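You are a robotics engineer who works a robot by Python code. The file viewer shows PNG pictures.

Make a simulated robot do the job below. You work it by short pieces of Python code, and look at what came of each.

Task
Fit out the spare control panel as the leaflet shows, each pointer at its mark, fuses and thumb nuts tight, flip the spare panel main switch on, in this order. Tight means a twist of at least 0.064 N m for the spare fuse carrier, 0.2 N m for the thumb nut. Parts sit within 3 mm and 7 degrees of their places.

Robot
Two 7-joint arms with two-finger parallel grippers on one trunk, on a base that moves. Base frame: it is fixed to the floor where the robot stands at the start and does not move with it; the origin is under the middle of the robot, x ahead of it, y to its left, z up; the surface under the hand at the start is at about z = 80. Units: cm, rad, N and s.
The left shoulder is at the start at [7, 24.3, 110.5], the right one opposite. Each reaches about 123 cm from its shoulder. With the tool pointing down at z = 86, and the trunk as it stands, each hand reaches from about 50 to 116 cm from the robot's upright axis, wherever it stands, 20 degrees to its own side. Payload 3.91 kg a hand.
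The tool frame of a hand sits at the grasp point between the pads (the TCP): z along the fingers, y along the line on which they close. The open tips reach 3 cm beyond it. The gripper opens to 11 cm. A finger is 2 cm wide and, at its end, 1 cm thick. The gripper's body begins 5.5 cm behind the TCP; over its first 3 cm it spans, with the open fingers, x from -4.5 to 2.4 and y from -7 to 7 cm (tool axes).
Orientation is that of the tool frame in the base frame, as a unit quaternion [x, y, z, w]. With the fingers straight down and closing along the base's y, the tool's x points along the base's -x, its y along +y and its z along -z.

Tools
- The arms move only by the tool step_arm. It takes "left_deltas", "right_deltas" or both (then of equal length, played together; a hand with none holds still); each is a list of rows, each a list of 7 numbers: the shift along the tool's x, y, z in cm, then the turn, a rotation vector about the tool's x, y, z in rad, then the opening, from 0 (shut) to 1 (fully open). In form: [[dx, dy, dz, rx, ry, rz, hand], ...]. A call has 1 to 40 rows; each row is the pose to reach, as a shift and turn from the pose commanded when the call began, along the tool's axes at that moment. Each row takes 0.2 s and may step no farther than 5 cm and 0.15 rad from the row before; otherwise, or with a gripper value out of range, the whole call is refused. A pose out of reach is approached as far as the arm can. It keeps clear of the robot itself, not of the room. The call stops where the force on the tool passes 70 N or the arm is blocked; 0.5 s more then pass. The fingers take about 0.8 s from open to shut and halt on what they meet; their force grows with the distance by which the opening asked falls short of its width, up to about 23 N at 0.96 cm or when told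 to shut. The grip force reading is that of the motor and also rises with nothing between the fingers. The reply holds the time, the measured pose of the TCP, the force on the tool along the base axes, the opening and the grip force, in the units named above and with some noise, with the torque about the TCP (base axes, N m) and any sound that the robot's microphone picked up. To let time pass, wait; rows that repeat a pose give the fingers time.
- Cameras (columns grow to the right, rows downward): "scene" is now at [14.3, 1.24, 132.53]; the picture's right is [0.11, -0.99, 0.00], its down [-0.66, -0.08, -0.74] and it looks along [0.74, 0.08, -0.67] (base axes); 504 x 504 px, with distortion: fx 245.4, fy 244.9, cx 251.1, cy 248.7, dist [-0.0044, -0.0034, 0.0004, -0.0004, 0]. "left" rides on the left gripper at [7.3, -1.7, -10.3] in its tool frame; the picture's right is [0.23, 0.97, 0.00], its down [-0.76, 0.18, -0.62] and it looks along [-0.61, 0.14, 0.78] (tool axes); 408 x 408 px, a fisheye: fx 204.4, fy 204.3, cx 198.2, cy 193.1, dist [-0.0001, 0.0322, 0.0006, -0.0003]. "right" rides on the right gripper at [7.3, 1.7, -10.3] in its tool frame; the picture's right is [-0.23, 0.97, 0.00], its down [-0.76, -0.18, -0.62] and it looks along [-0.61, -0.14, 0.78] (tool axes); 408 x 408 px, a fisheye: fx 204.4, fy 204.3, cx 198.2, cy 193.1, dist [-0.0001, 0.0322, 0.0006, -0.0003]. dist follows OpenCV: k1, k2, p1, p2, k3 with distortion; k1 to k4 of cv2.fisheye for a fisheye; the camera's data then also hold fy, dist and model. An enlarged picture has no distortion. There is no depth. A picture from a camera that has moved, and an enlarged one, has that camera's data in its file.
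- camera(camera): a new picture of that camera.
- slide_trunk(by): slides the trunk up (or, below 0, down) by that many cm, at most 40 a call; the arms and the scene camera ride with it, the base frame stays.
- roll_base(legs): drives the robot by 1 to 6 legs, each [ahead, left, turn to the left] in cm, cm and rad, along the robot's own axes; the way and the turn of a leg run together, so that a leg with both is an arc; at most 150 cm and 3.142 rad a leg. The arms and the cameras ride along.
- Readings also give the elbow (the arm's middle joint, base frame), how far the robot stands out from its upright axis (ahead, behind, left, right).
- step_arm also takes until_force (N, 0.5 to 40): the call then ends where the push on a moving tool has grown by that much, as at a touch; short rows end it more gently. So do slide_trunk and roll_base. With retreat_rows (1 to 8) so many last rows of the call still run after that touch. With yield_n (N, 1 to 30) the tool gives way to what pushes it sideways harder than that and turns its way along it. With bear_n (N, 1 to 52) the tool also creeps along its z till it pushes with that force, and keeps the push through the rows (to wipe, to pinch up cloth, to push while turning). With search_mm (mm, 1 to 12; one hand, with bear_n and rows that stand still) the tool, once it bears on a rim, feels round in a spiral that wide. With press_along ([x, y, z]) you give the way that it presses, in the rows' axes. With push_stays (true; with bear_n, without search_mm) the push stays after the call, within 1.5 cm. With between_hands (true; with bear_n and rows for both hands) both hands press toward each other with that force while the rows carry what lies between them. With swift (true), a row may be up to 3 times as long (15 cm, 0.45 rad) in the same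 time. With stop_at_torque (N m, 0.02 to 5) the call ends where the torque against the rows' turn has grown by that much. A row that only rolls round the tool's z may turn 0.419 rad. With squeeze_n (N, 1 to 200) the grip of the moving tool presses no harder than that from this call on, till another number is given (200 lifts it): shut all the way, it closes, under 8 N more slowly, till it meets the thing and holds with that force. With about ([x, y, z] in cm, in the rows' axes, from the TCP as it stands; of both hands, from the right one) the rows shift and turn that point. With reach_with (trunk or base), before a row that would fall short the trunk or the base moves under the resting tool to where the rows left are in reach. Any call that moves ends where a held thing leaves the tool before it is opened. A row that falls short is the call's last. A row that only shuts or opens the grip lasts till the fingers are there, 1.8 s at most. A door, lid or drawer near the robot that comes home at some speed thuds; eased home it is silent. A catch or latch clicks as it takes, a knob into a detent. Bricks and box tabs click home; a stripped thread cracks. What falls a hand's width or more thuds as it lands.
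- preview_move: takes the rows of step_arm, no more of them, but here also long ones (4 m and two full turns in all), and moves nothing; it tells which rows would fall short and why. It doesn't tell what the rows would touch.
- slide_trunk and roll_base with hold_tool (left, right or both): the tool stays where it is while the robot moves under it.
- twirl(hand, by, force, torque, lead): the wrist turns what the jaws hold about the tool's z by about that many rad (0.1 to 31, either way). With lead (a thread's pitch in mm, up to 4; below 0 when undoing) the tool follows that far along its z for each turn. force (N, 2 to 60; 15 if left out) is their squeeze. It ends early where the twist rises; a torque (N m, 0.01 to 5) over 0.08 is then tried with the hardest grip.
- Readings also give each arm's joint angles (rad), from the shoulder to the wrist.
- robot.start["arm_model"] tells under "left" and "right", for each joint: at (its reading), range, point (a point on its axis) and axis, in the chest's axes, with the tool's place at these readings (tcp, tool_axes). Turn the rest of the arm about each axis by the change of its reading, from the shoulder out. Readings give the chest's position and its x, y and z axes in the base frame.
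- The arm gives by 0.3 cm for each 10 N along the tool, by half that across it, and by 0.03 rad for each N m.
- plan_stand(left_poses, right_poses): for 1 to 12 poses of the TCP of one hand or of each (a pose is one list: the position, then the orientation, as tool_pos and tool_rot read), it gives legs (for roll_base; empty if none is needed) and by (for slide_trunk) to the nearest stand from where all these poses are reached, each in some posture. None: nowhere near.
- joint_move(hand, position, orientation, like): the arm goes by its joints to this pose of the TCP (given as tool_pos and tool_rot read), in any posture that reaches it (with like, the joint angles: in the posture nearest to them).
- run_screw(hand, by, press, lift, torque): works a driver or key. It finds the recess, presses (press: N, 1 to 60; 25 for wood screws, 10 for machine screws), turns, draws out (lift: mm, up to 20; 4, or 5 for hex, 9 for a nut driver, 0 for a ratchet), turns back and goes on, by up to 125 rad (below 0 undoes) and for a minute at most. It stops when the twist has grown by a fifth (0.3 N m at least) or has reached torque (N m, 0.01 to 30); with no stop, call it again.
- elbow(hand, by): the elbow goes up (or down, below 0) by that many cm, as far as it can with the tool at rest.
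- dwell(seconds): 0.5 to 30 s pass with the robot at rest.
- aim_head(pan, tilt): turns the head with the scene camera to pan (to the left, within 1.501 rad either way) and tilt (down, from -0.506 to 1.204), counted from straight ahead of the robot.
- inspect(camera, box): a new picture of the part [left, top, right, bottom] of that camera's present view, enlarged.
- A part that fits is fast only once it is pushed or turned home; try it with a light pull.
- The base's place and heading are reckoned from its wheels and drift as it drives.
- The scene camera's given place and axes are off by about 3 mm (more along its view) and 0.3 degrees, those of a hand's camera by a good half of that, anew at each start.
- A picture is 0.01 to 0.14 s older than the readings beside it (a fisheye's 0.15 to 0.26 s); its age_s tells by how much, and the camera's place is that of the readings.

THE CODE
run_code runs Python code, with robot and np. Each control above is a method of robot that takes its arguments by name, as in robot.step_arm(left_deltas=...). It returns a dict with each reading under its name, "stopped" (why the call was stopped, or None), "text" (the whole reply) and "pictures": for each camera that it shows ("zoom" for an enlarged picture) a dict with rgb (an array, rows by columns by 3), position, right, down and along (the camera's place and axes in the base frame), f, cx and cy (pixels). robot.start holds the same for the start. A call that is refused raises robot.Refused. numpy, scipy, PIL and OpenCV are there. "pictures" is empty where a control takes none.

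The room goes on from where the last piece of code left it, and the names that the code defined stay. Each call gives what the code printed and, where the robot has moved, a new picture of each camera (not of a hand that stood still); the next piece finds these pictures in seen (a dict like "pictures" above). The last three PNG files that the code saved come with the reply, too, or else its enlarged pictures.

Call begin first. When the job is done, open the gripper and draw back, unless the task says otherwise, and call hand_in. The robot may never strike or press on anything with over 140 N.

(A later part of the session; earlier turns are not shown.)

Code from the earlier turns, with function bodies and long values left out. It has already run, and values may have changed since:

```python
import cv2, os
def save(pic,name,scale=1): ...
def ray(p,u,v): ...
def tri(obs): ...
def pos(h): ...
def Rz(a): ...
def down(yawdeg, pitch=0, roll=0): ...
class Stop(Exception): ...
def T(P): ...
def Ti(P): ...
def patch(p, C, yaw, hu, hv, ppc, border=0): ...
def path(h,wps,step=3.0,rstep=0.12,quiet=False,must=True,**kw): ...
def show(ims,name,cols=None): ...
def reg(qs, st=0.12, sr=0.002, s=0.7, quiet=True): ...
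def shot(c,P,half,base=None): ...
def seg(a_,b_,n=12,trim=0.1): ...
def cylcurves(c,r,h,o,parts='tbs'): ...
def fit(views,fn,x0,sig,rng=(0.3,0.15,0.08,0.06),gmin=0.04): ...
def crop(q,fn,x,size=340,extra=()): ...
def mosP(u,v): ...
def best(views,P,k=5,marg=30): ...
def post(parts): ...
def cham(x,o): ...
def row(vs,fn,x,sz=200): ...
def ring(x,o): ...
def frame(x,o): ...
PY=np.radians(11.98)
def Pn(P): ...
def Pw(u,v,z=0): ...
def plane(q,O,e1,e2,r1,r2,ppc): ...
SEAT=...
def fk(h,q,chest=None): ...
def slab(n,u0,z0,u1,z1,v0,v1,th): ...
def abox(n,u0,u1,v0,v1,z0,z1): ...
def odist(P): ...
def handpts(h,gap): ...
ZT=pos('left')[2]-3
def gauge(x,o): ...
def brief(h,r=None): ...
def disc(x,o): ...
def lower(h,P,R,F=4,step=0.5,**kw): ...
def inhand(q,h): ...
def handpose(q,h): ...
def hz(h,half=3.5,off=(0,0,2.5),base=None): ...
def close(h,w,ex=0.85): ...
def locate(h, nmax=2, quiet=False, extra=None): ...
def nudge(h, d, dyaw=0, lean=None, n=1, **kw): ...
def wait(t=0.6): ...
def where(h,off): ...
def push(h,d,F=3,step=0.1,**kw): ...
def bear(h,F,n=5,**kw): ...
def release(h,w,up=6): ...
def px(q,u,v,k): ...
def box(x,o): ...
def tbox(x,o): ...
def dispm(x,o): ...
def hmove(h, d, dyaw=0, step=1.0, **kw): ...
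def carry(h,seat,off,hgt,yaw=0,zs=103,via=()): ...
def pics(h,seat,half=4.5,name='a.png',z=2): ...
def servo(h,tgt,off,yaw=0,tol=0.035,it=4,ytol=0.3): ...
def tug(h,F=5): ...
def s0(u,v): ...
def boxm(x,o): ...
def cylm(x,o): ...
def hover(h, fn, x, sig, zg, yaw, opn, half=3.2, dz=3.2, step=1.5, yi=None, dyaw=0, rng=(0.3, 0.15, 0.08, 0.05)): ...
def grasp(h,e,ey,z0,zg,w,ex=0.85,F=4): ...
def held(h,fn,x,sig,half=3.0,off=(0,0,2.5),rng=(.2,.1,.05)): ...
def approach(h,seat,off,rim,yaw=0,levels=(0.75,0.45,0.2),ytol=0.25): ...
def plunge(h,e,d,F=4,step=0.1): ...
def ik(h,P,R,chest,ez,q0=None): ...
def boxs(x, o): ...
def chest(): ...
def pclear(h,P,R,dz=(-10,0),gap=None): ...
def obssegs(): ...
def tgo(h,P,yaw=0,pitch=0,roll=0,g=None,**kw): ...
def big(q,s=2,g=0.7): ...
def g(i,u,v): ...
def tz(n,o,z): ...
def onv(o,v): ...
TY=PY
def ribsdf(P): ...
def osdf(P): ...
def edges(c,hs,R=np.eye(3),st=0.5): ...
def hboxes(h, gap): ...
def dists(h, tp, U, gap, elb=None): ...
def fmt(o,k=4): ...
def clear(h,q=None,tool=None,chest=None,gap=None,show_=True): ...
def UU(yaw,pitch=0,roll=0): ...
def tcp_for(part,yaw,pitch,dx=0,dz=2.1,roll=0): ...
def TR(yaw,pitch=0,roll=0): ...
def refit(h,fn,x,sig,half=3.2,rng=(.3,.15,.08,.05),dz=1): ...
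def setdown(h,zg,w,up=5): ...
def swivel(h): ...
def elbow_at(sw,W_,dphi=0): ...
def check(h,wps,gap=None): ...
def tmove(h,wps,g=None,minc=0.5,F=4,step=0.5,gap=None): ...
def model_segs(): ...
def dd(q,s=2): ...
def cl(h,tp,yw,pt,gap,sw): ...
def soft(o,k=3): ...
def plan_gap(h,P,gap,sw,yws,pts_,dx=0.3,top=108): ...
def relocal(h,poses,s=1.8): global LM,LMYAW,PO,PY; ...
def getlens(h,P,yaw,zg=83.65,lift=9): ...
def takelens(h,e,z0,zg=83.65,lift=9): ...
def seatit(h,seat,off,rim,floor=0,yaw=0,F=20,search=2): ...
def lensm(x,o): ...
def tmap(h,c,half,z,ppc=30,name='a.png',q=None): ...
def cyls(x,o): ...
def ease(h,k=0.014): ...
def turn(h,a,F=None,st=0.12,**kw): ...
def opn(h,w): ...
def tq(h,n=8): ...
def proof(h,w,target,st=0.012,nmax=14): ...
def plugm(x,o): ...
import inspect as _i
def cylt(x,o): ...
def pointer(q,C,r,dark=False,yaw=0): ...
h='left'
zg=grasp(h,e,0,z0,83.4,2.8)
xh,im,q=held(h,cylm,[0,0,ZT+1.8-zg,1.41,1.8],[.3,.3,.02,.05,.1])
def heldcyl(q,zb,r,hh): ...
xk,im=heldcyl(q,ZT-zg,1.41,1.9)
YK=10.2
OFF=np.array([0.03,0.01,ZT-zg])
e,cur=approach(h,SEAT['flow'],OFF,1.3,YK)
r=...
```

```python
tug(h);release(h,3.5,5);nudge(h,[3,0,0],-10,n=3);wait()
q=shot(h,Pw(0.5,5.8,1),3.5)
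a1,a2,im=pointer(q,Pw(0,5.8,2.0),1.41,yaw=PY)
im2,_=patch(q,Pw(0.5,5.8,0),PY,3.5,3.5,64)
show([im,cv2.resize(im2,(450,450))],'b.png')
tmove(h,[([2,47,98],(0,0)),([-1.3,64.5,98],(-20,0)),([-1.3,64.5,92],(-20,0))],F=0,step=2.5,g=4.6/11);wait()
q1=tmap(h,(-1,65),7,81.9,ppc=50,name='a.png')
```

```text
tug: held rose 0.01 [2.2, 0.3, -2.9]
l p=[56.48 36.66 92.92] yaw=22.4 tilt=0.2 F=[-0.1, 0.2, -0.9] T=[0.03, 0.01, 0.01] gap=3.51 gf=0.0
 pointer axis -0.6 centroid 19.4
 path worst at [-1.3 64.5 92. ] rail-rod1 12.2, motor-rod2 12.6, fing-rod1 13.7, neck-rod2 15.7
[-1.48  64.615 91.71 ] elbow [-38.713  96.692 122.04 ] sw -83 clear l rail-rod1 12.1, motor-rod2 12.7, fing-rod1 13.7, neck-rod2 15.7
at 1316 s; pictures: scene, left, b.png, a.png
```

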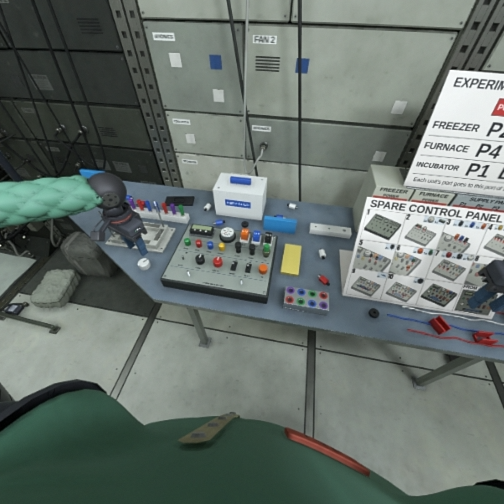

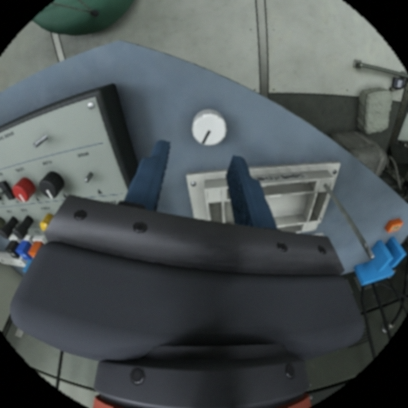

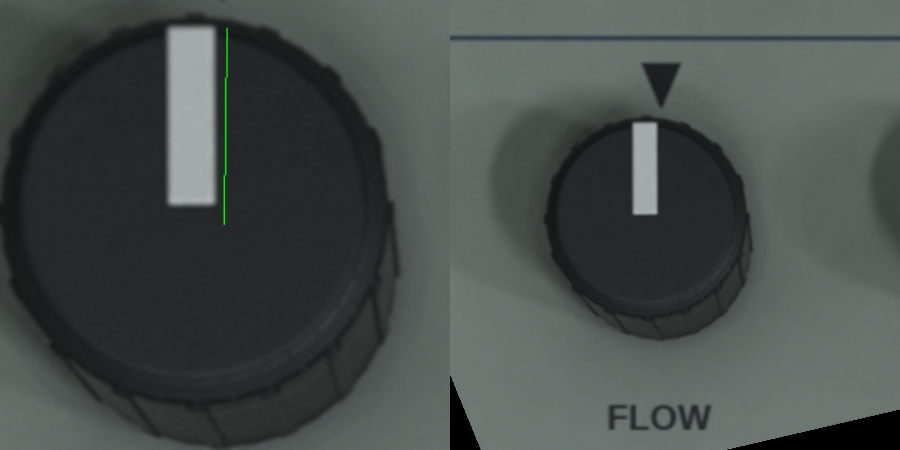

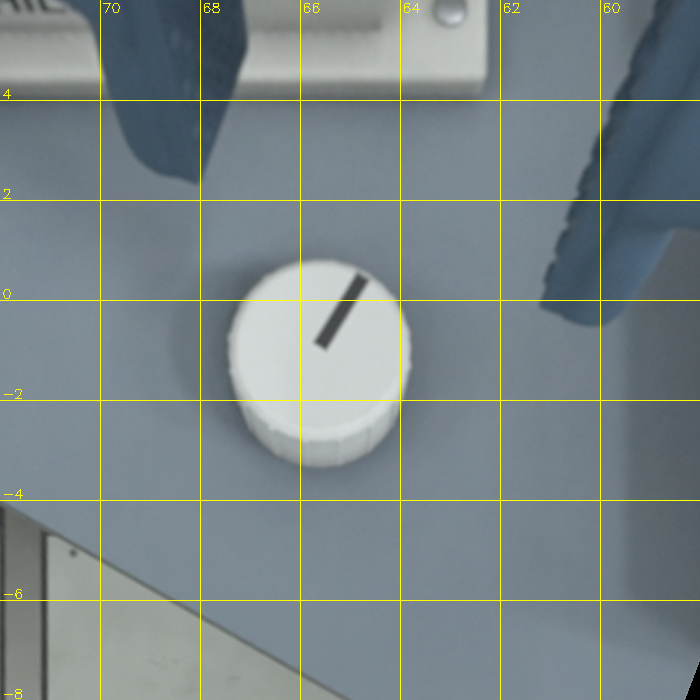

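```python
P=Ti([-1.05,65.6,81.9]);x0=[P[0],P[1],81.9,1.78,1.9]
x2,e,ey,z0,im=hover(h,cylt,x0,[.5,.5,.01,.1,.15],83.4,np.degrees(TY)-22,4.6,half=3.3,dz=3.5)
save(im,'b.png')
zg=grasp(h,e,0,z0,83.4,2*x2[3]);print(zg)
hmove(h,[0,0,7],step=1);wait()
q=inhand(hz(h,3.3,(0,0,2.5)),h)
xk,im=heldcyl(q,ZT-zg,x2[3],x2[4])
a1,a2,im2=pointer(q,np.array([xk[0],xk[1],ZT-zg+xk[4]+0.15]),x2[3],dark=True)
show([im,im2],'a.png')
```

```text
clear l rail-rod1 10.8, motor-rod2 11.7, fing-rod1 12.6, neck-rod1 13.4
hover fit [50.522 55.587 81.9    1.806  1.89 ] n=92/92 med=0.009 err [-0.059 -0.01 ] yaw 0.00 z 87.11307782809723
l p=[50.43 55.21 83.43] yaw=-9.9 tilt=0.3 F=[0.2, -0.4, -0.5] T=[-0.01, 0.0, 0.0] gap=3.51 gf=13.8
83.44666666666667
heldcyl [ 0.024 -0.003 -1.536  1.811  1.936] n=55/92 med=0.007
 pointer axis -10.5 centroid -8.5
at 1326 s; pictures: scene, left, b.png, a.png
```

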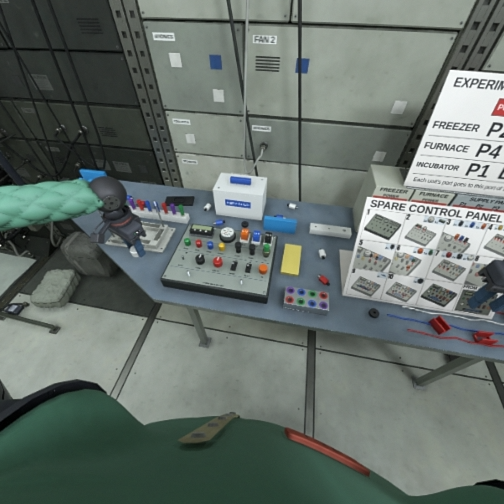

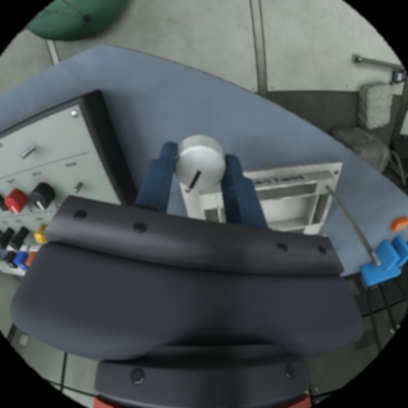

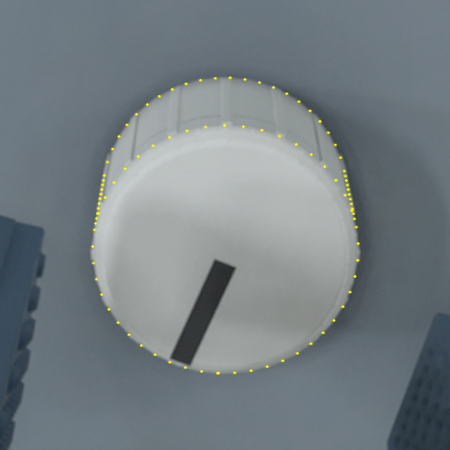

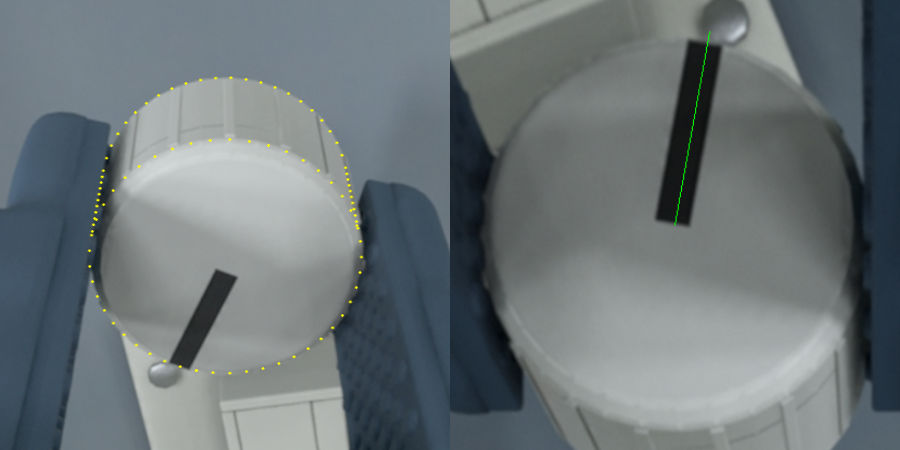

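```python
close(h,3.51,0.85)
OFF=np.array([0.02,0.0,ZT-zg]);YK=10.5
carry(h,SEAT['mode'],OFF,2.6,YK,zs=97);wait()
e,cur=approach(h,SEAT['mode'],OFF,1.3,YK)
r=plunge(h,e,cur[2]+0.2);c=where(h,OFF)
pics(h,SEAT['mode'],4)
```

```text
l p=[50.37 55.37 90.35] yaw=-9.9 tilt=0.5 F=[0.2, 0.5, -0.2] T=[0.0, 0.02, 0.01] gap=3.46 gf=18.2
l p=[55.29 42.45 90.96] yaw=22.5 tilt=0.3 F=[0.0, -0.4, -1.0] T=[0.0, -0.02, 0.02] gap=3.46 gf=18.4
clear l rail-rod2 15.4, motor-rod2 15.4, fing-rod2 17.5, neck-rod2 17.9
 n=7 err [0.111 0.034] above rim 1.67 yaw 0.07 lean [0.2   0.001]
 n=7 err [-0.003 -0.055] above rim 0.71 yaw 0.07 lean [0.218 0.04 ]
 n=7 err [-0.079 -0.052] above rim 0.49 yaw 0.07 lean [0.199 0.032]
 n=8 err [0.102 0.033] above rim 0.14 yaw 0.07 lean [0.218 0.06 ]
l p=[55.49 42.46 87.98] yaw=22.5 tilt=0.2 F=[1.7, -0.3, 1.9] T=[-0.01, -0.05, 0.0] gap=3.46 gf=18.0 | heard: snap
 part at [ 0.067 11.616 -0.098] n 6 yaw 10.40 F [3.2, -0.5, 2.2]
at 1341 s; pictures: scene, left, a.png
```

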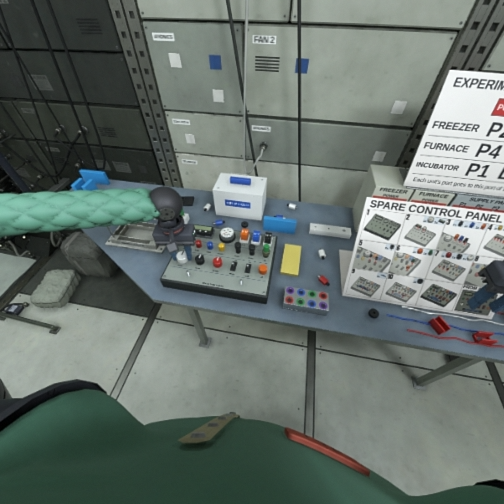

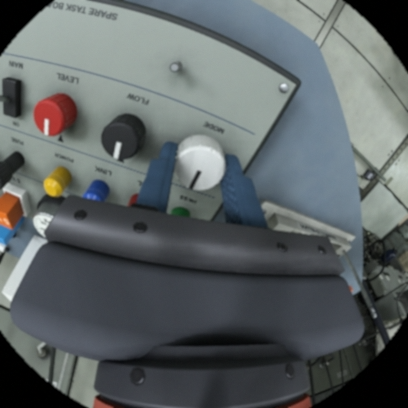

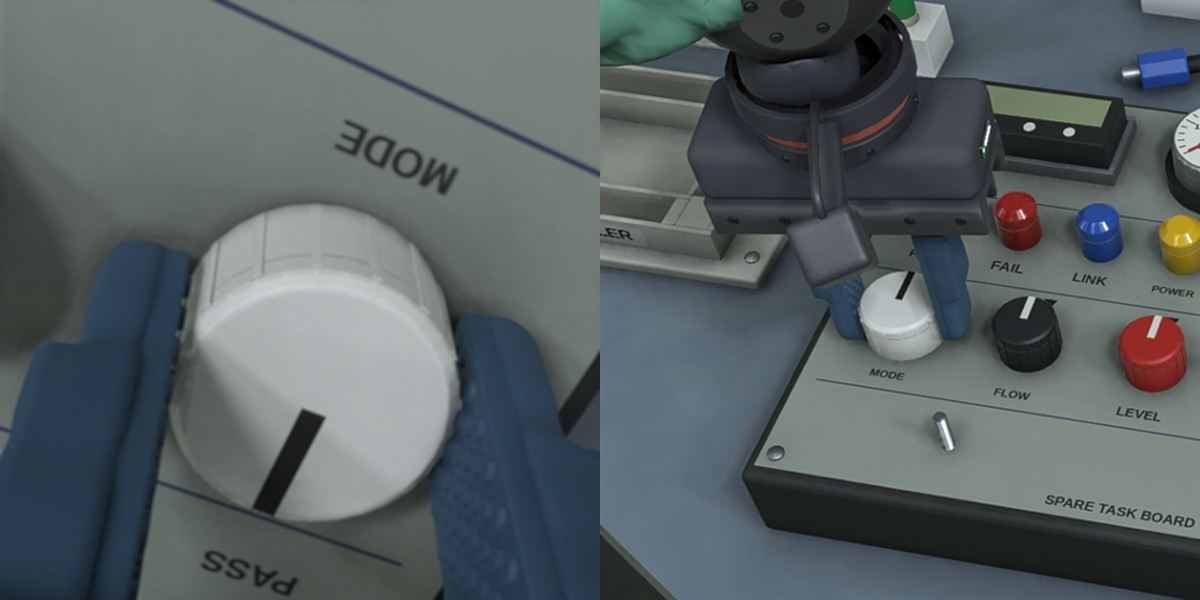

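```python
bear(h,8,5);tug(h);release(h,4.2,6);nudge(h,[3,-3,2],-10.5,n=3);wait()
q=shot(h,Pw(0.5,11.6,1),3.8)
a1,a2,im=pointer(q,Pw(0,11.6,2.05),1.8,dark=True,yaw=PY)
im2,_=patch(q,Pw(0.5,11.6,0),PY,3.5,3.5,64)
show([im,cv2.resize(im2,(450,450))],'b.png')
tmove(h,[([5,45,102],(0,0)),([0,62,108],(0,0))],F=0,step=3)
h='right'
tmove(h,[([-5.5,-25.5,94],(20,0))],F=0,step=2,g=4.6/11);wait()
QG=[shot(h,Ti([-5.5,-24.8,81.2]),3.5)]
q1=tmap(h,(-5.5,-31),10,80,ppc=40,name='a.png')
save(QG[0]['rgb'],'c.png')
```

```text
l p=[55.49 42.45 87.98] yaw=22.5 tilt=0.2 F=[-0.2, 0.5, 6.6] T=[-0.05, -0.02, 0.03] gap=3.46 gf=18.0
 tug: held rose 0.00 [2.3, -2.5, 0.6]
l p=[55.38 42.42 93.98] yaw=22.5 tilt=0.3 F=[-0.7, 0.0, -1.0] T=[-0.03, 0.0, 0.05] gap=4.19 gf=0.0
 pointer axis -0.1 centroid -2.2
 path worst at [  2.105  54.842 105.474] fing-rod2 16.3, rail-rod2 20.4, motor-rod2 21.0, neck-rod2 24.7
[  0.007  61.989 107.97 ] elbow [-36.831  96.456 124.18 ] sw -93 clear l fing-rod2 17.9, motor-rod2 22.3, rail-rod2 23.0, neck-rod2 26.1
 path worst at [ -5.5 -25.5  94. ] fing-leaflet 7.8, motor-leaflet 9.9, rail-leaflet 10.3, neck-leaflet 13.4
[ -5.5   -25.678  93.96 ] elbow [-42.511 -58.316 123.7  ] sw 83 clear r fing-leaflet 7.8, motor-leaflet 9.9, rail-leaflet 10.2, neck-leaflet 13.3
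at 1357 s; pictures: scene, right, left, b.png, a.png, c.png
```

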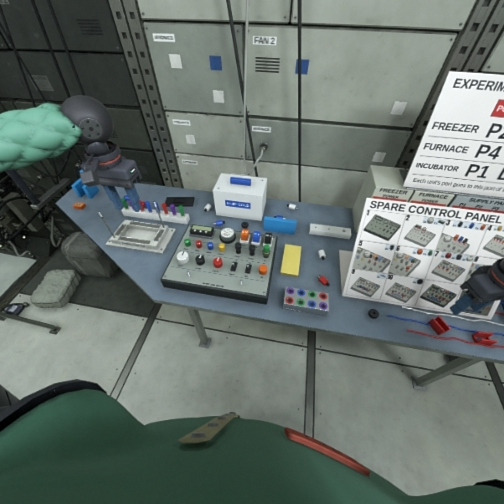

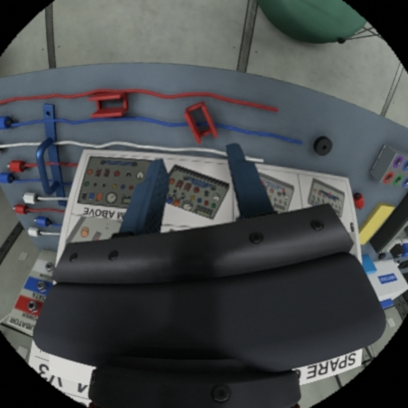

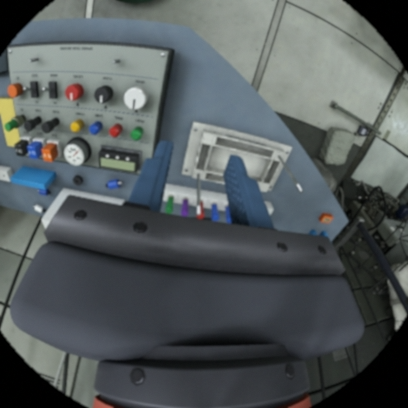

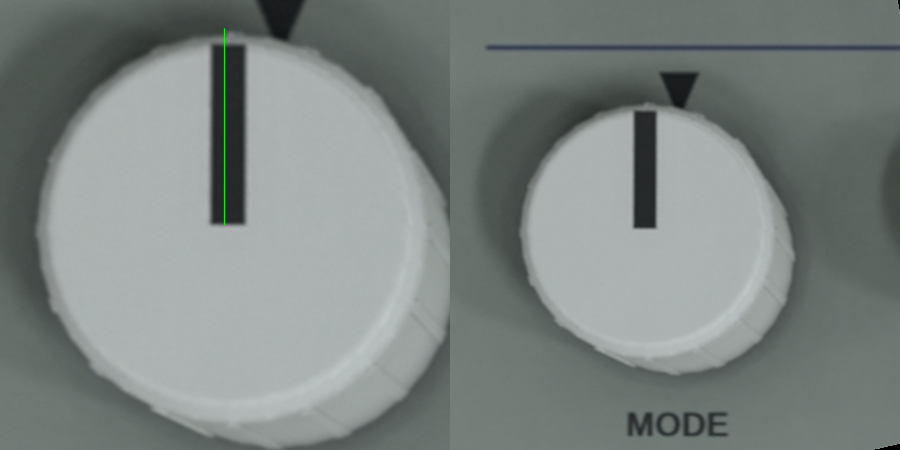

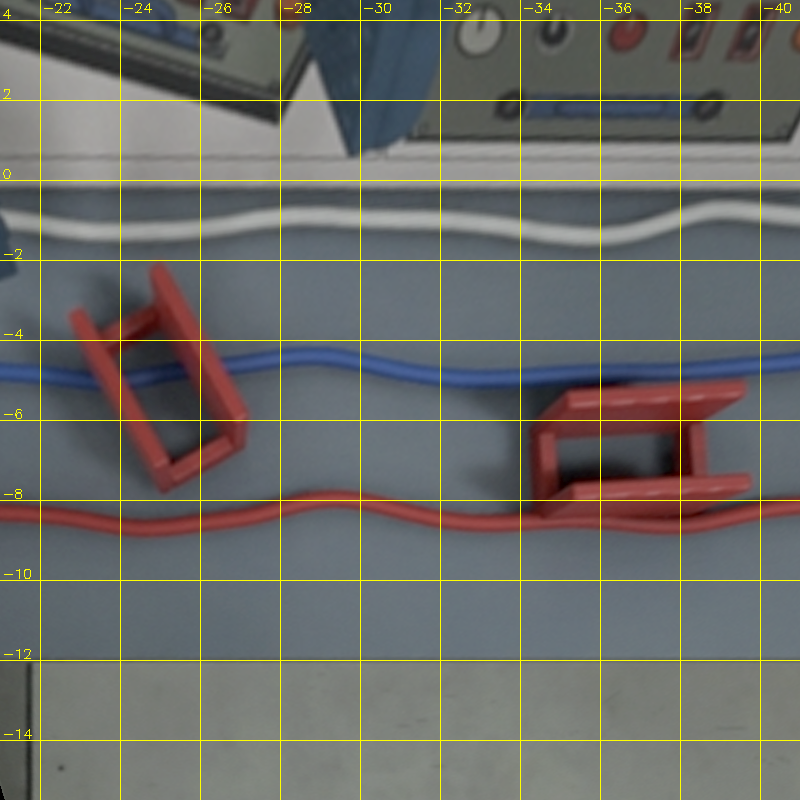

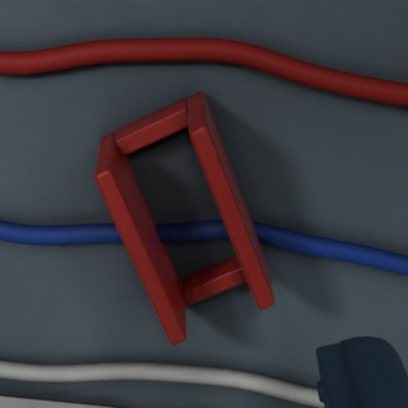

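```python
tmove(h,[([-5.4,-24.9,88.5],(32,0))],F=0,step=1.5,g=3.4/11);wait()
QG.append(shot(h,Ti([-5.4,-24.9,81.2]),3.5));QG.append(shot('scene',Ti([-5.4,-24.9,81.2]),3.5));QG.append(shot('scene',Ti([-7.1,-36.5,81.2]),3.5))
show([cv2.resize(q['rgb'],(500,500)) for q in QG[1:]],'a.png')
```

```text
 path worst at [ -5.4 -24.9  88.5] fing-leaflet 4.8, rail-leaflet 6.8, motor-leaflet 7.2, neck-leaflet 10.6
[ -5.216 -24.726  88.61 ] elbow [-40.461 -57.954 122.41 ] sw 80 clear r fing-leaflet 4.7, rail-leaflet 6.7, motor-leaflet 7.2, neck-leaflet 10.6
at 1359 s; pictures: scene, right, a.png
```

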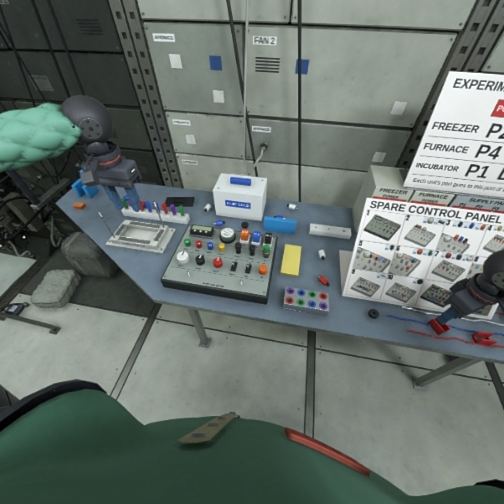

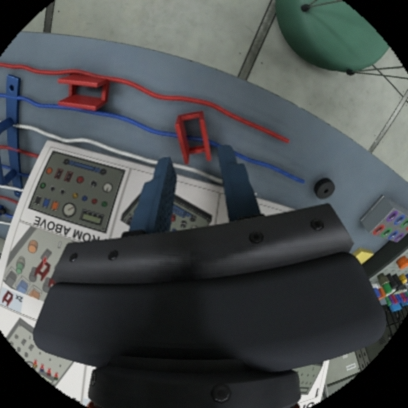

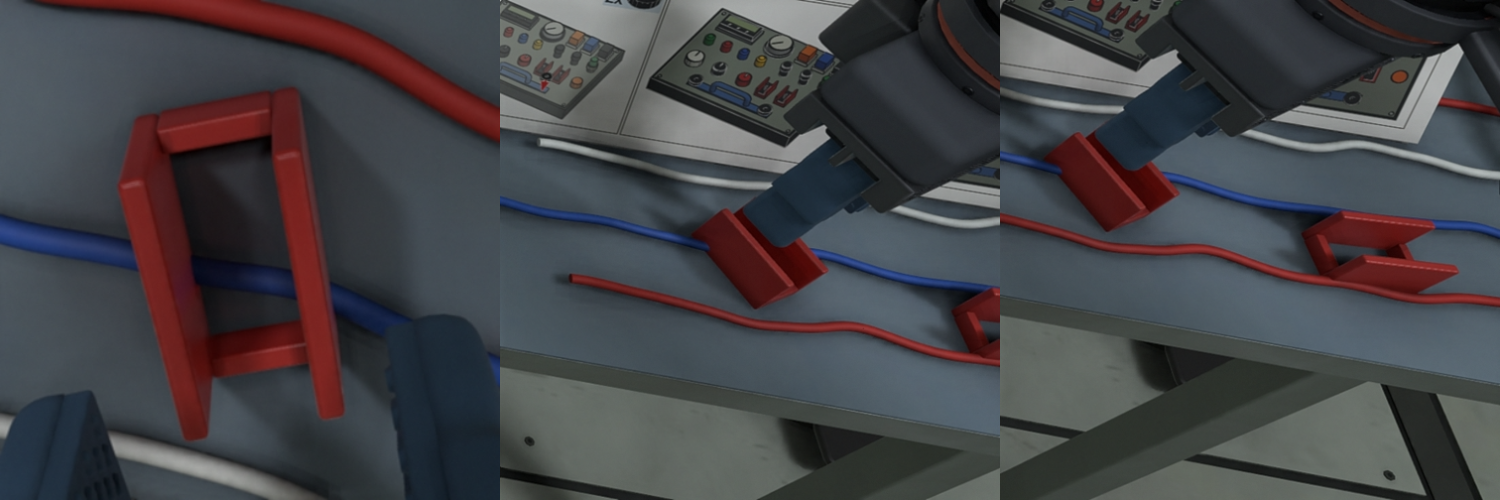

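```python
def guardm(x,o):
    c=np.array([x[0],x[1],x[2]]);Rr=Rz(x[3]);L,Wd,Hh,t=x[4:8];f=lambda a,b,z:c+Rr@np.array([a,b,z]);ol=Rr.T@(np.array(o)-c);out=[]
    sx=np.sign(ol[0]) or 1
    for s in (1,-1):
        # outer and inner long outline of each wall
        for y,nrm in ((s*Wd/2,s),(s*(Wd/2-t),-s)):
            vis=(ol[1]-y)*nrm>0
            if not vis: out.append(seg(f(-L/2,y,Hh),f(L/2,y,Hh),12,.12));out.append(seg(f(sx*L/2,y,Hh),f(sx*L/2,y,0.9 if nrm!=s else 0),6,.2))
            elif nrm==s: out.append(seg(f(-L/2,y,0),f(L/2,y,0),12,.12));out.append(seg(f(-sx*L/2,y,Hh),f(-sx*L/2,y,0),6,.2))
            else: out.append(seg(f(-sx*L/2,y,Hh),f(-sx*L/2,y,1.0),5,.2))
        out.append(seg(f(-sx*L/2,s*Wd/2,Hh),f(-sx*L/2,s*(Wd/2-t),Hh),4,.3))
    out.append(seg(f(sx*L/2,-Wd/2,0),f(sx*L/2,Wd/2,0),10,.1))
    return out
P=Ti([-5.4,-24.9,80]);x0=[P[0],P[1],ZT,TY+np.radians(32),4.0,2.4,2.6,0.4]
for qs_ in ([QG[0]],[QG[1]],[QG[2]],QG[:2]):
    xg,s=fit(qs_,guardm,x0,[.5,.5,.01,.1,.2,.2,.3,.1],rng=(.4,.3,.15,.08,.05));print(xg,s,T(xg[:3]),np.degrees(xg[3]-TY))
show([crop(q,guardm,xg,450) for q in QG[:3]],'a.png')
```

```text
[ 65.534 -33.819  80.02    0.725   4.262   2.796   0.749   0.55 ] n=64/77 med=0.004 [ -4.874 -24.92   80.02 ] 29.560209386284395
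[ 64.921 -34.143  80.02    0.728   3.862   2.41    2.935   0.373] n=77/77 med=0.006 [ -5.541 -25.11   80.02 ] 29.71555974152292
[ 64.894 -34.214  80.02    0.722   3.931   2.309   2.823   0.262] n=74/77 med=0.009 [ -5.582 -25.173  80.02 ] 29.386580775689495
[ 64.817 -34.19   80.019   0.729   3.821   2.376   3.138   0.352] n=147/154 med=0.012 [ -5.653 -25.134  80.019] 29.766771878342553
at 1359 s; pictures: a.png
```

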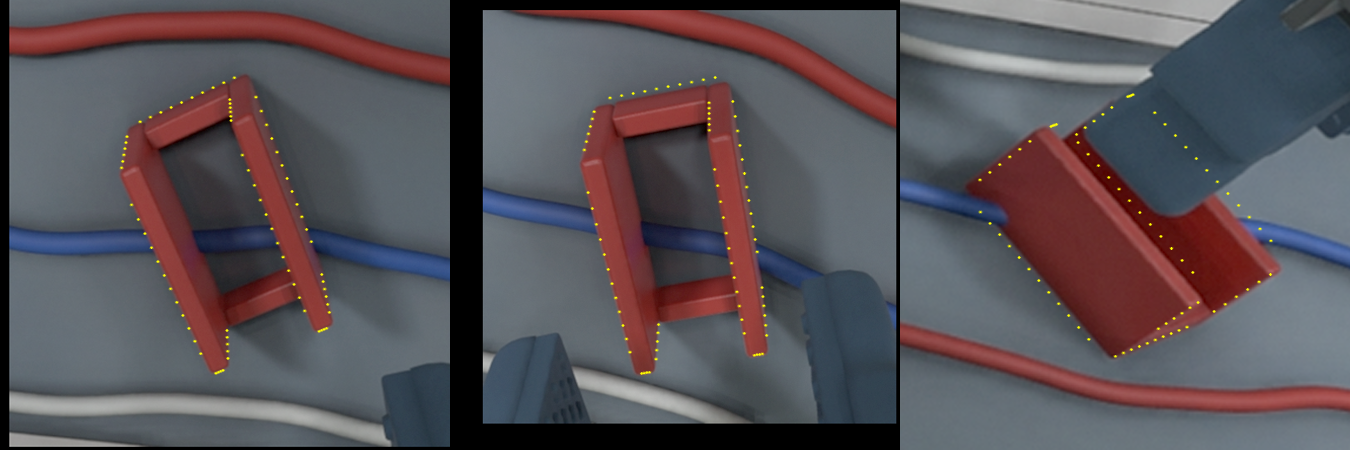

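```python
GD=[3.93,2.39,2.87,0.37];GS=[.4,.4,.005,.08,.03,.03,.05,.02]
def hoverg(h,x,zg,opn=3.4,dz=3.3,dyaw=0):
    R=down(np.degrees(x[3])+dyaw);path(h,[([x[0],x[1],max(pos(h)[2],zg+dz)],R,opn/11),([x[0],x[1],zg+dz],R)],step=1.5,quiet=True);wait();clear(h)
    q=shot(h,np.array(x[:3])+[0,0,1.4],3.6);x2,s=fit([q],guardm,[*x[:4],*GD],GS,rng=(.3,.15,.08,.05));tp,U=handpose(q,h);e=U.T@(np.array([x2[0],x2[1],tp[2]])-tp)
    ey=(np.degrees(x2[3]-np.arctan2(U[1,0],U[0,0]))+dyaw+180)%360-180
    print('hover fit',x2,s,'err',e[:2],'yaw %.2f'%ey,'z',(tp[2]+pos(h)[2])/2)
    return x2,e,ey,(tp[2]+pos(h)[2])/2,crop(q,guardm,x2,450)
x2,e,ey,z0,im0=hoverg(h,[64.92,-34.14,ZT,0.728],83.9)
zg=grasp(h,e,ey,z0,83.9,2.39);print(zg)
hmove(h,[0,0,6],step=1);wait()
q=inhand(hz(h,3.6,(0,0,2.5)),h)
xh,s=fit([q],guardm,[0,0,ZT-zg,0,*GD],[.3,.2,.03,.05,.03,.03,.05,.02],rng=(.2,.1,.05));print(xh,s)
show([im0,crop(q,guardm,xh,450)],'a.png')
```

```text
clear r fing-leaflet 4.6, rail-leaflet 6.6, motor-leaflet 6.8, neck-leaflet 10.3
hover fit [ 64.926 -34.188  80.02    0.726   3.919   2.414   2.864   0.375] n=77/77 med=0.007 err [ 0.209 -0.186] yaw -0.25 z 87.09189322210065
r p=[ 65.1  -34.37  83.85] yaw=41.2 tilt=0.4 F=[0.0, 0.2, -0.1] T=[0.02, 0.03, 0.02] gap=2.38 gf=18.6
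83.89
[-0.005 -0.014 -3.865  0.002  3.935  2.407  2.904  0.359] n=44/77 med=0.008
at 1367 s; pictures: scene, right, a.png
```

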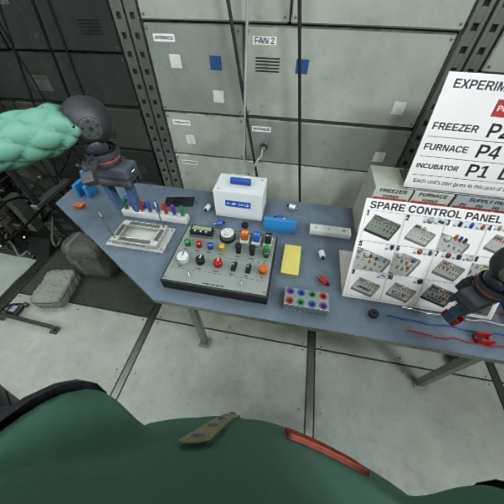

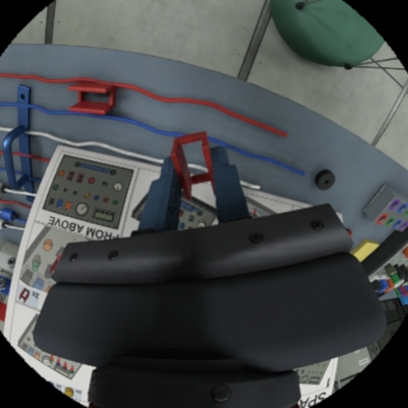

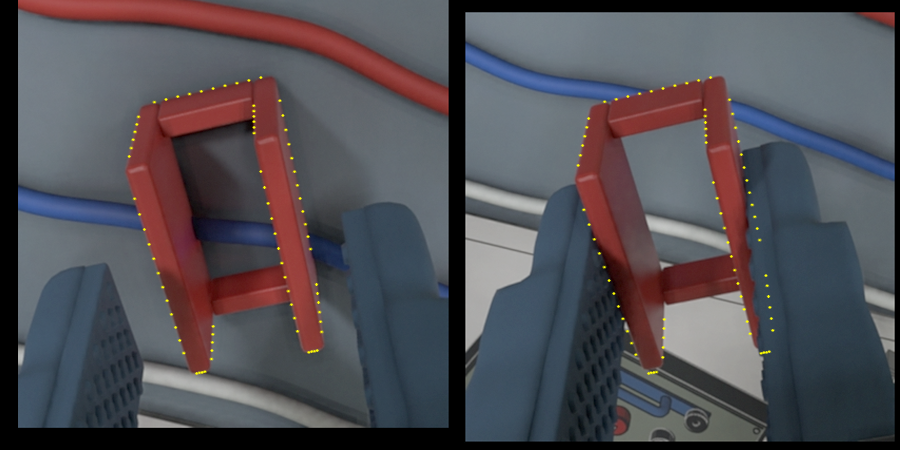

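```python
OFF=np.array([xh[0],-0.025,ZT-zg]);XG1=xh.copy()
tmove(h,[([-8,-22,101],(15,0)),([-9,0,102],(0,0)),([-3,22,101],(0,0))],F=0,step=3)
carry(h,(SEAT['main'][0]+3.5,SEAT['main'][1]),OFF,6.5,0,zs=100);wait()
tp,U,n,o=locate(h)
qa=reg([shot(h,Pw(0,-7.5,1.5),5.0)],st=0.15,sr=0.0025)[0][0]
qb=shot('scene',Pw(0,-7.5,1.5),6.0)
try: qb=reg([qb],st=0.3,sr=0.005)[0][0]
except Exception as e_: print(e_)
big(qa,'a.png') if False else None
save(cv2.resize(qa['rgb'],(816,816),interpolation=cv2.INTER_CUBIC),'a.png');save(cv2.resize(qb['rgb'],(1008,1008),interpolation=cv2.INTER_CUBIC),'b.png');print(qa['rgb'].shape,qb['rgb'].shape)
```

```text
path worst at [ -5.714 -24.958  90.935] fing-leaflet 6.8, rail-leaflet 8.4, motor-leaflet 8.6, neck-leaflet 12.0
[ -2.916  22.199 100.87 ] elbow [ -1.689 -27.999 121.09 ] sw 92 clear r fore-leaflet 14.9, rail-leaflet 20.6, fing-leaflet 21.4, motor-leaflet 22.9
r p=[62.19 26.75 95.01] yaw=12.2 tilt=0.1 F=[-0.1, 0.0, -0.8] T=[-0.02, 0.01, -0.01] gap=2.38 gf=18.5
clear r fore-leaflet 9.3, motor-coldbox 18.7, rail-coldbox 20.6, neck-coldbox 21.4
locate n=11 panel [ 3.44  -5.104 10.535] yaw -0.02 lean [ 0.114 -0.131] vs reading [0.086 0.038 0.045]
(408, 408, 3) (504, 504, 3)
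at 1378 s; pictures: scene, right, a.png, b.png
```

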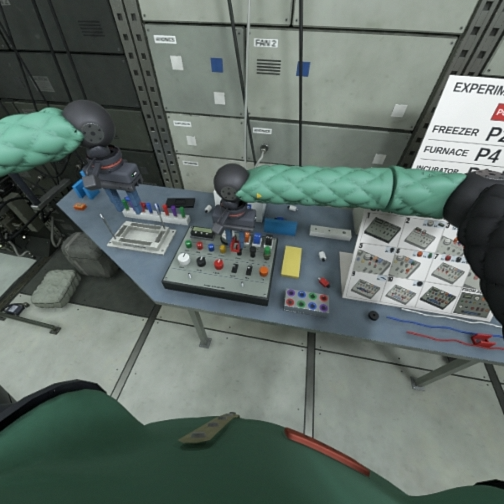

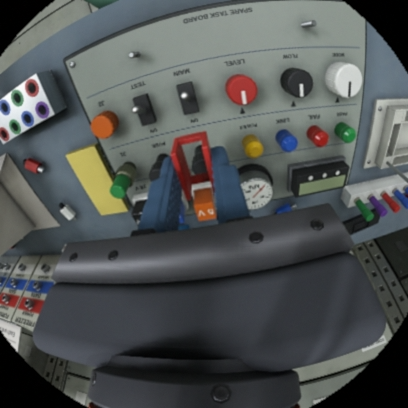

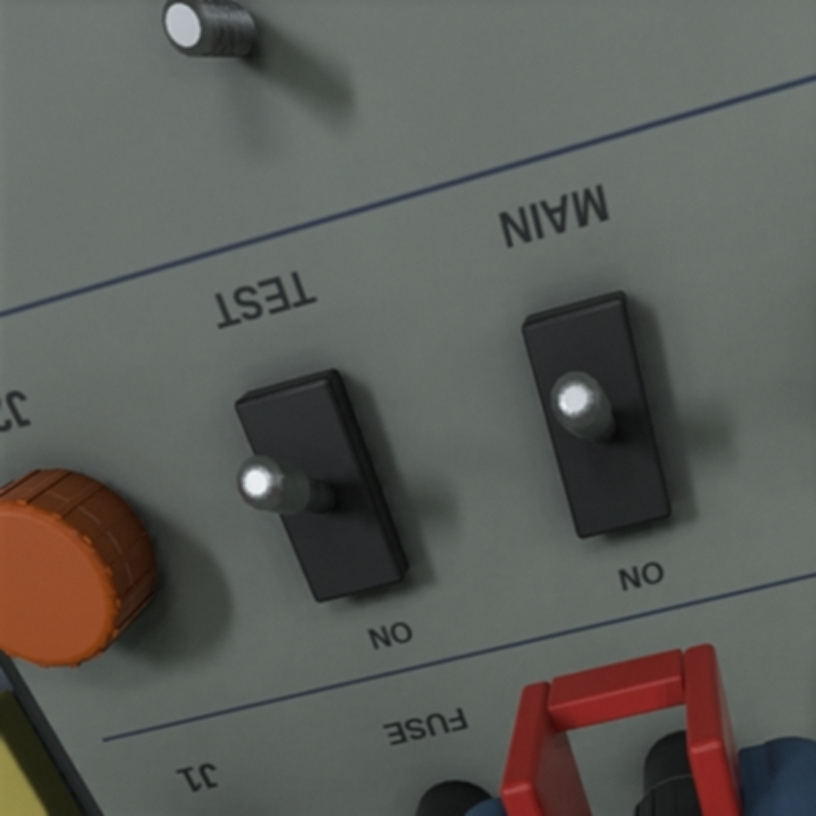

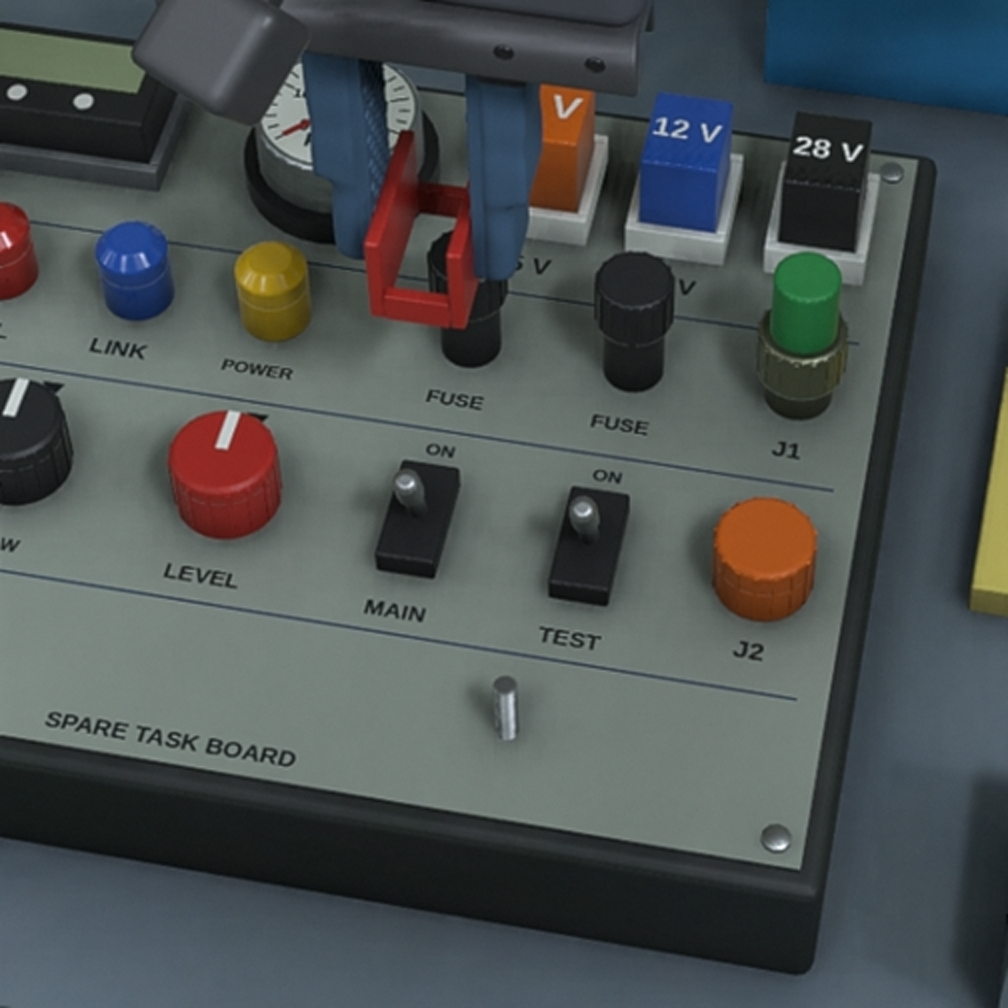

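```python
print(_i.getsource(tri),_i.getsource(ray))
def tr2(a,b): return tri([(qa,(a[0]-.5)/2,(a[1]-.5)/2),(qb,(b[0]-.5)/2,(b[1]-.5)/2)])
for nm,a,b in (('main',(577,398),(407,485)),('test',(260,483),(584,511)),('stud2',(182,24),(505,685))):
    try: X=tr2(a,b);print(nm,Pn(X[0] if isinstance(X,tuple) else X),X)
    except Exception as e_: print(e_)
```

```text
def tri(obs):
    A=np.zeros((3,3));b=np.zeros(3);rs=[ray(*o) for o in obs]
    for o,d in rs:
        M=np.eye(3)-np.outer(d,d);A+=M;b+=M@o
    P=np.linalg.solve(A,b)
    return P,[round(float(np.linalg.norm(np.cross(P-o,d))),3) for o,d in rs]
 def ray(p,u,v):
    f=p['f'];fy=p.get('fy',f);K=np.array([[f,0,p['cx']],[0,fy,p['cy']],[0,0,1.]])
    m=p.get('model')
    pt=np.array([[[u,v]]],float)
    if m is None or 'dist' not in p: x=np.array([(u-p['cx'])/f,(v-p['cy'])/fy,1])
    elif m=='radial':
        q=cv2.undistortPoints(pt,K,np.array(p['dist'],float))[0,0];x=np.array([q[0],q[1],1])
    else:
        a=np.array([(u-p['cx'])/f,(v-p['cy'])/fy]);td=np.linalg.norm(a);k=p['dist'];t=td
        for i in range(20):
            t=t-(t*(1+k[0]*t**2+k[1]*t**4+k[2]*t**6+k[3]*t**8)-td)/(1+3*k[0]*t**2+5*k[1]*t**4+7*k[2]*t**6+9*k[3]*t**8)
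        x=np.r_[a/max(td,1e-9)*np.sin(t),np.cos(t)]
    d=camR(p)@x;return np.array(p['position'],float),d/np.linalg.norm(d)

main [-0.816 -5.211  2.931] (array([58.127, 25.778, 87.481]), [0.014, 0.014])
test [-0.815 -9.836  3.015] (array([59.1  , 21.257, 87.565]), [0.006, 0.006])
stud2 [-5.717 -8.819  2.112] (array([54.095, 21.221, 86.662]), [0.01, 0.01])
at 1378 s; pictures: none, as the robot has not moved
```

```python
def guardon(h,seat,OFF):
    cur=where(h,OFF);nudge(h,[seat[0]-0.15-cur[0],seat[1]-cur[1],0],n=3);nudge(h,[0,0,4.0-cur[2]],n=3)
    cur,o=servo(h,[seat[0]-0.15,seat[1],3.8],OFF,0,tol=0.06,it=3)
    r=push(h,cur[2]-1.9,F=2,step=0.15)
    if r['stopped']: raise Stop('touch')
    e,cur=approach(h,seat,OFF,0.82,0,levels=(0.6,0.4,0.2),ytol=0.2)
    r=plunge(h,e,cur[2]+0.2);c=where(h,OFF);return r,c
r,c=guardon(h,SEAT['main'],OFF)
pics(h,SEAT['main'],4)
```

```text
part at [ 3.433 -5.126  6.667] n 11 yaw -0.02 F [-0.7, -1.0, 0.0]
 servo n=10 err [ 0.065  0.023 -0.133] yaw 0.02 lean [ 0.127 -0.101]
 servo n=8 err [-0.052  0.029 -0.063] yaw 0.02 lean [ 0.101 -0.104]
r p=[58.81 25.95 90.14] yaw=12.3 tilt=0.1 F=[0.9, 0.3, -0.6] T=[0.02, -0.01, -0.01] gap=2.38 gf=18.3
 n=9 err [0.155 0.033] above rim 0.97 yaw 0.02 lean [ 0.128 -0.099]
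 n=9 err [-0.012 -0.05 ] above rim 0.61 yaw 0.01 lean [ 0.124 -0.106]
 n=8 err [0.009 0.026] above rim 0.34 yaw 0.02 lean [ 0.141 -0.113]
 n=8 err [-0.015  0.056] above rim 0.26 yaw 0.02 lean [ 0.126 -0.102]
r p=[58.9  26.03 89.08] yaw=12.2 tilt=0.1 F=[0.7, -0.6, -0.5] T=[0.03, 0.04, 0.03] gap=2.38 gf=18.6 | stopped in row 7 (right hand): the force on the tool changed by as much as was asked
 part at [ 0.038 -5.16   0.667] n 9 yaw -0.02 F [-0.6, -1.0, 0.2]
at 1392 s; pictures: scene, right, a.png
```

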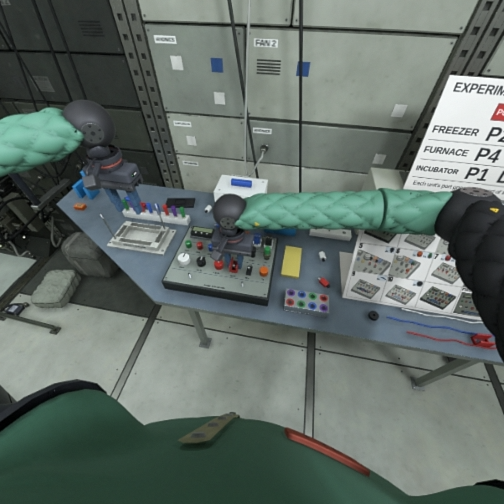

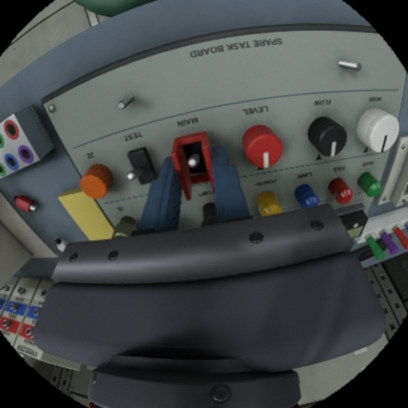

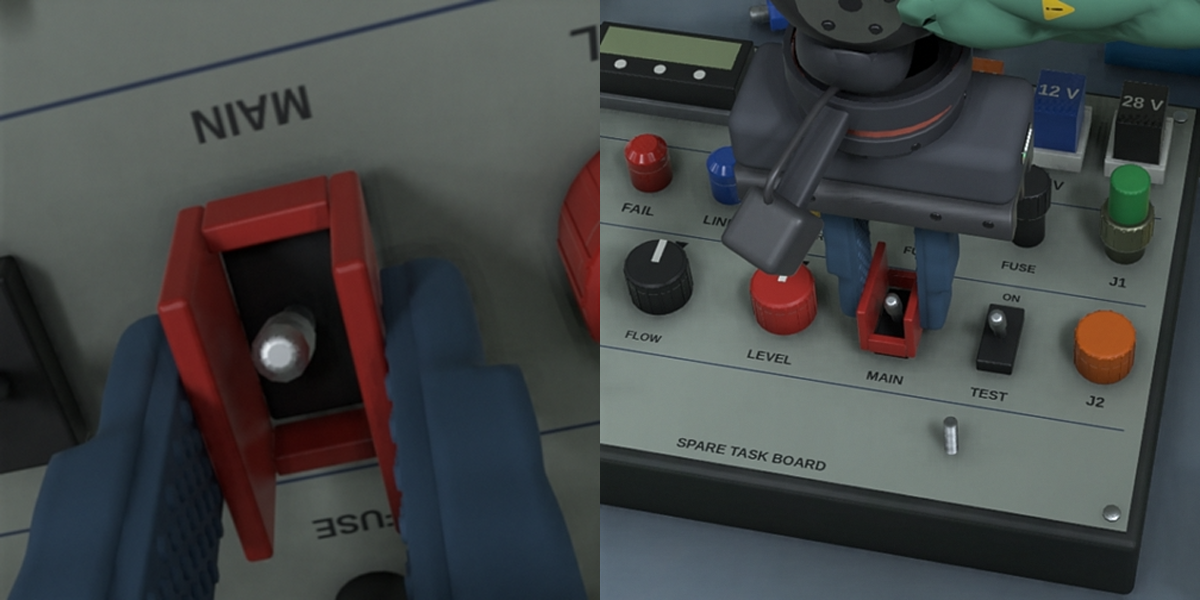

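```python
nudge(h,[-0.04,-0.02,0.0]);wait(0.5)
r=bear(h,7,10);c=where(h,OFF)
pics(h,SEAT['main'],3.5)
```

```text
r p=[58.86 25.99 88.39] yaw=12.2 tilt=0.2 F=[0.3, -3.2, 6.9] T=[-0.02, 0.06, 0.04] gap=2.38 gf=18.2 | heard: snap
 part at [ 0.008 -5.2   -0.004] n 9 yaw -0.03 F [0.2, -3.6, 6.7]
at 1396 s; pictures: scene, right, a.png
```

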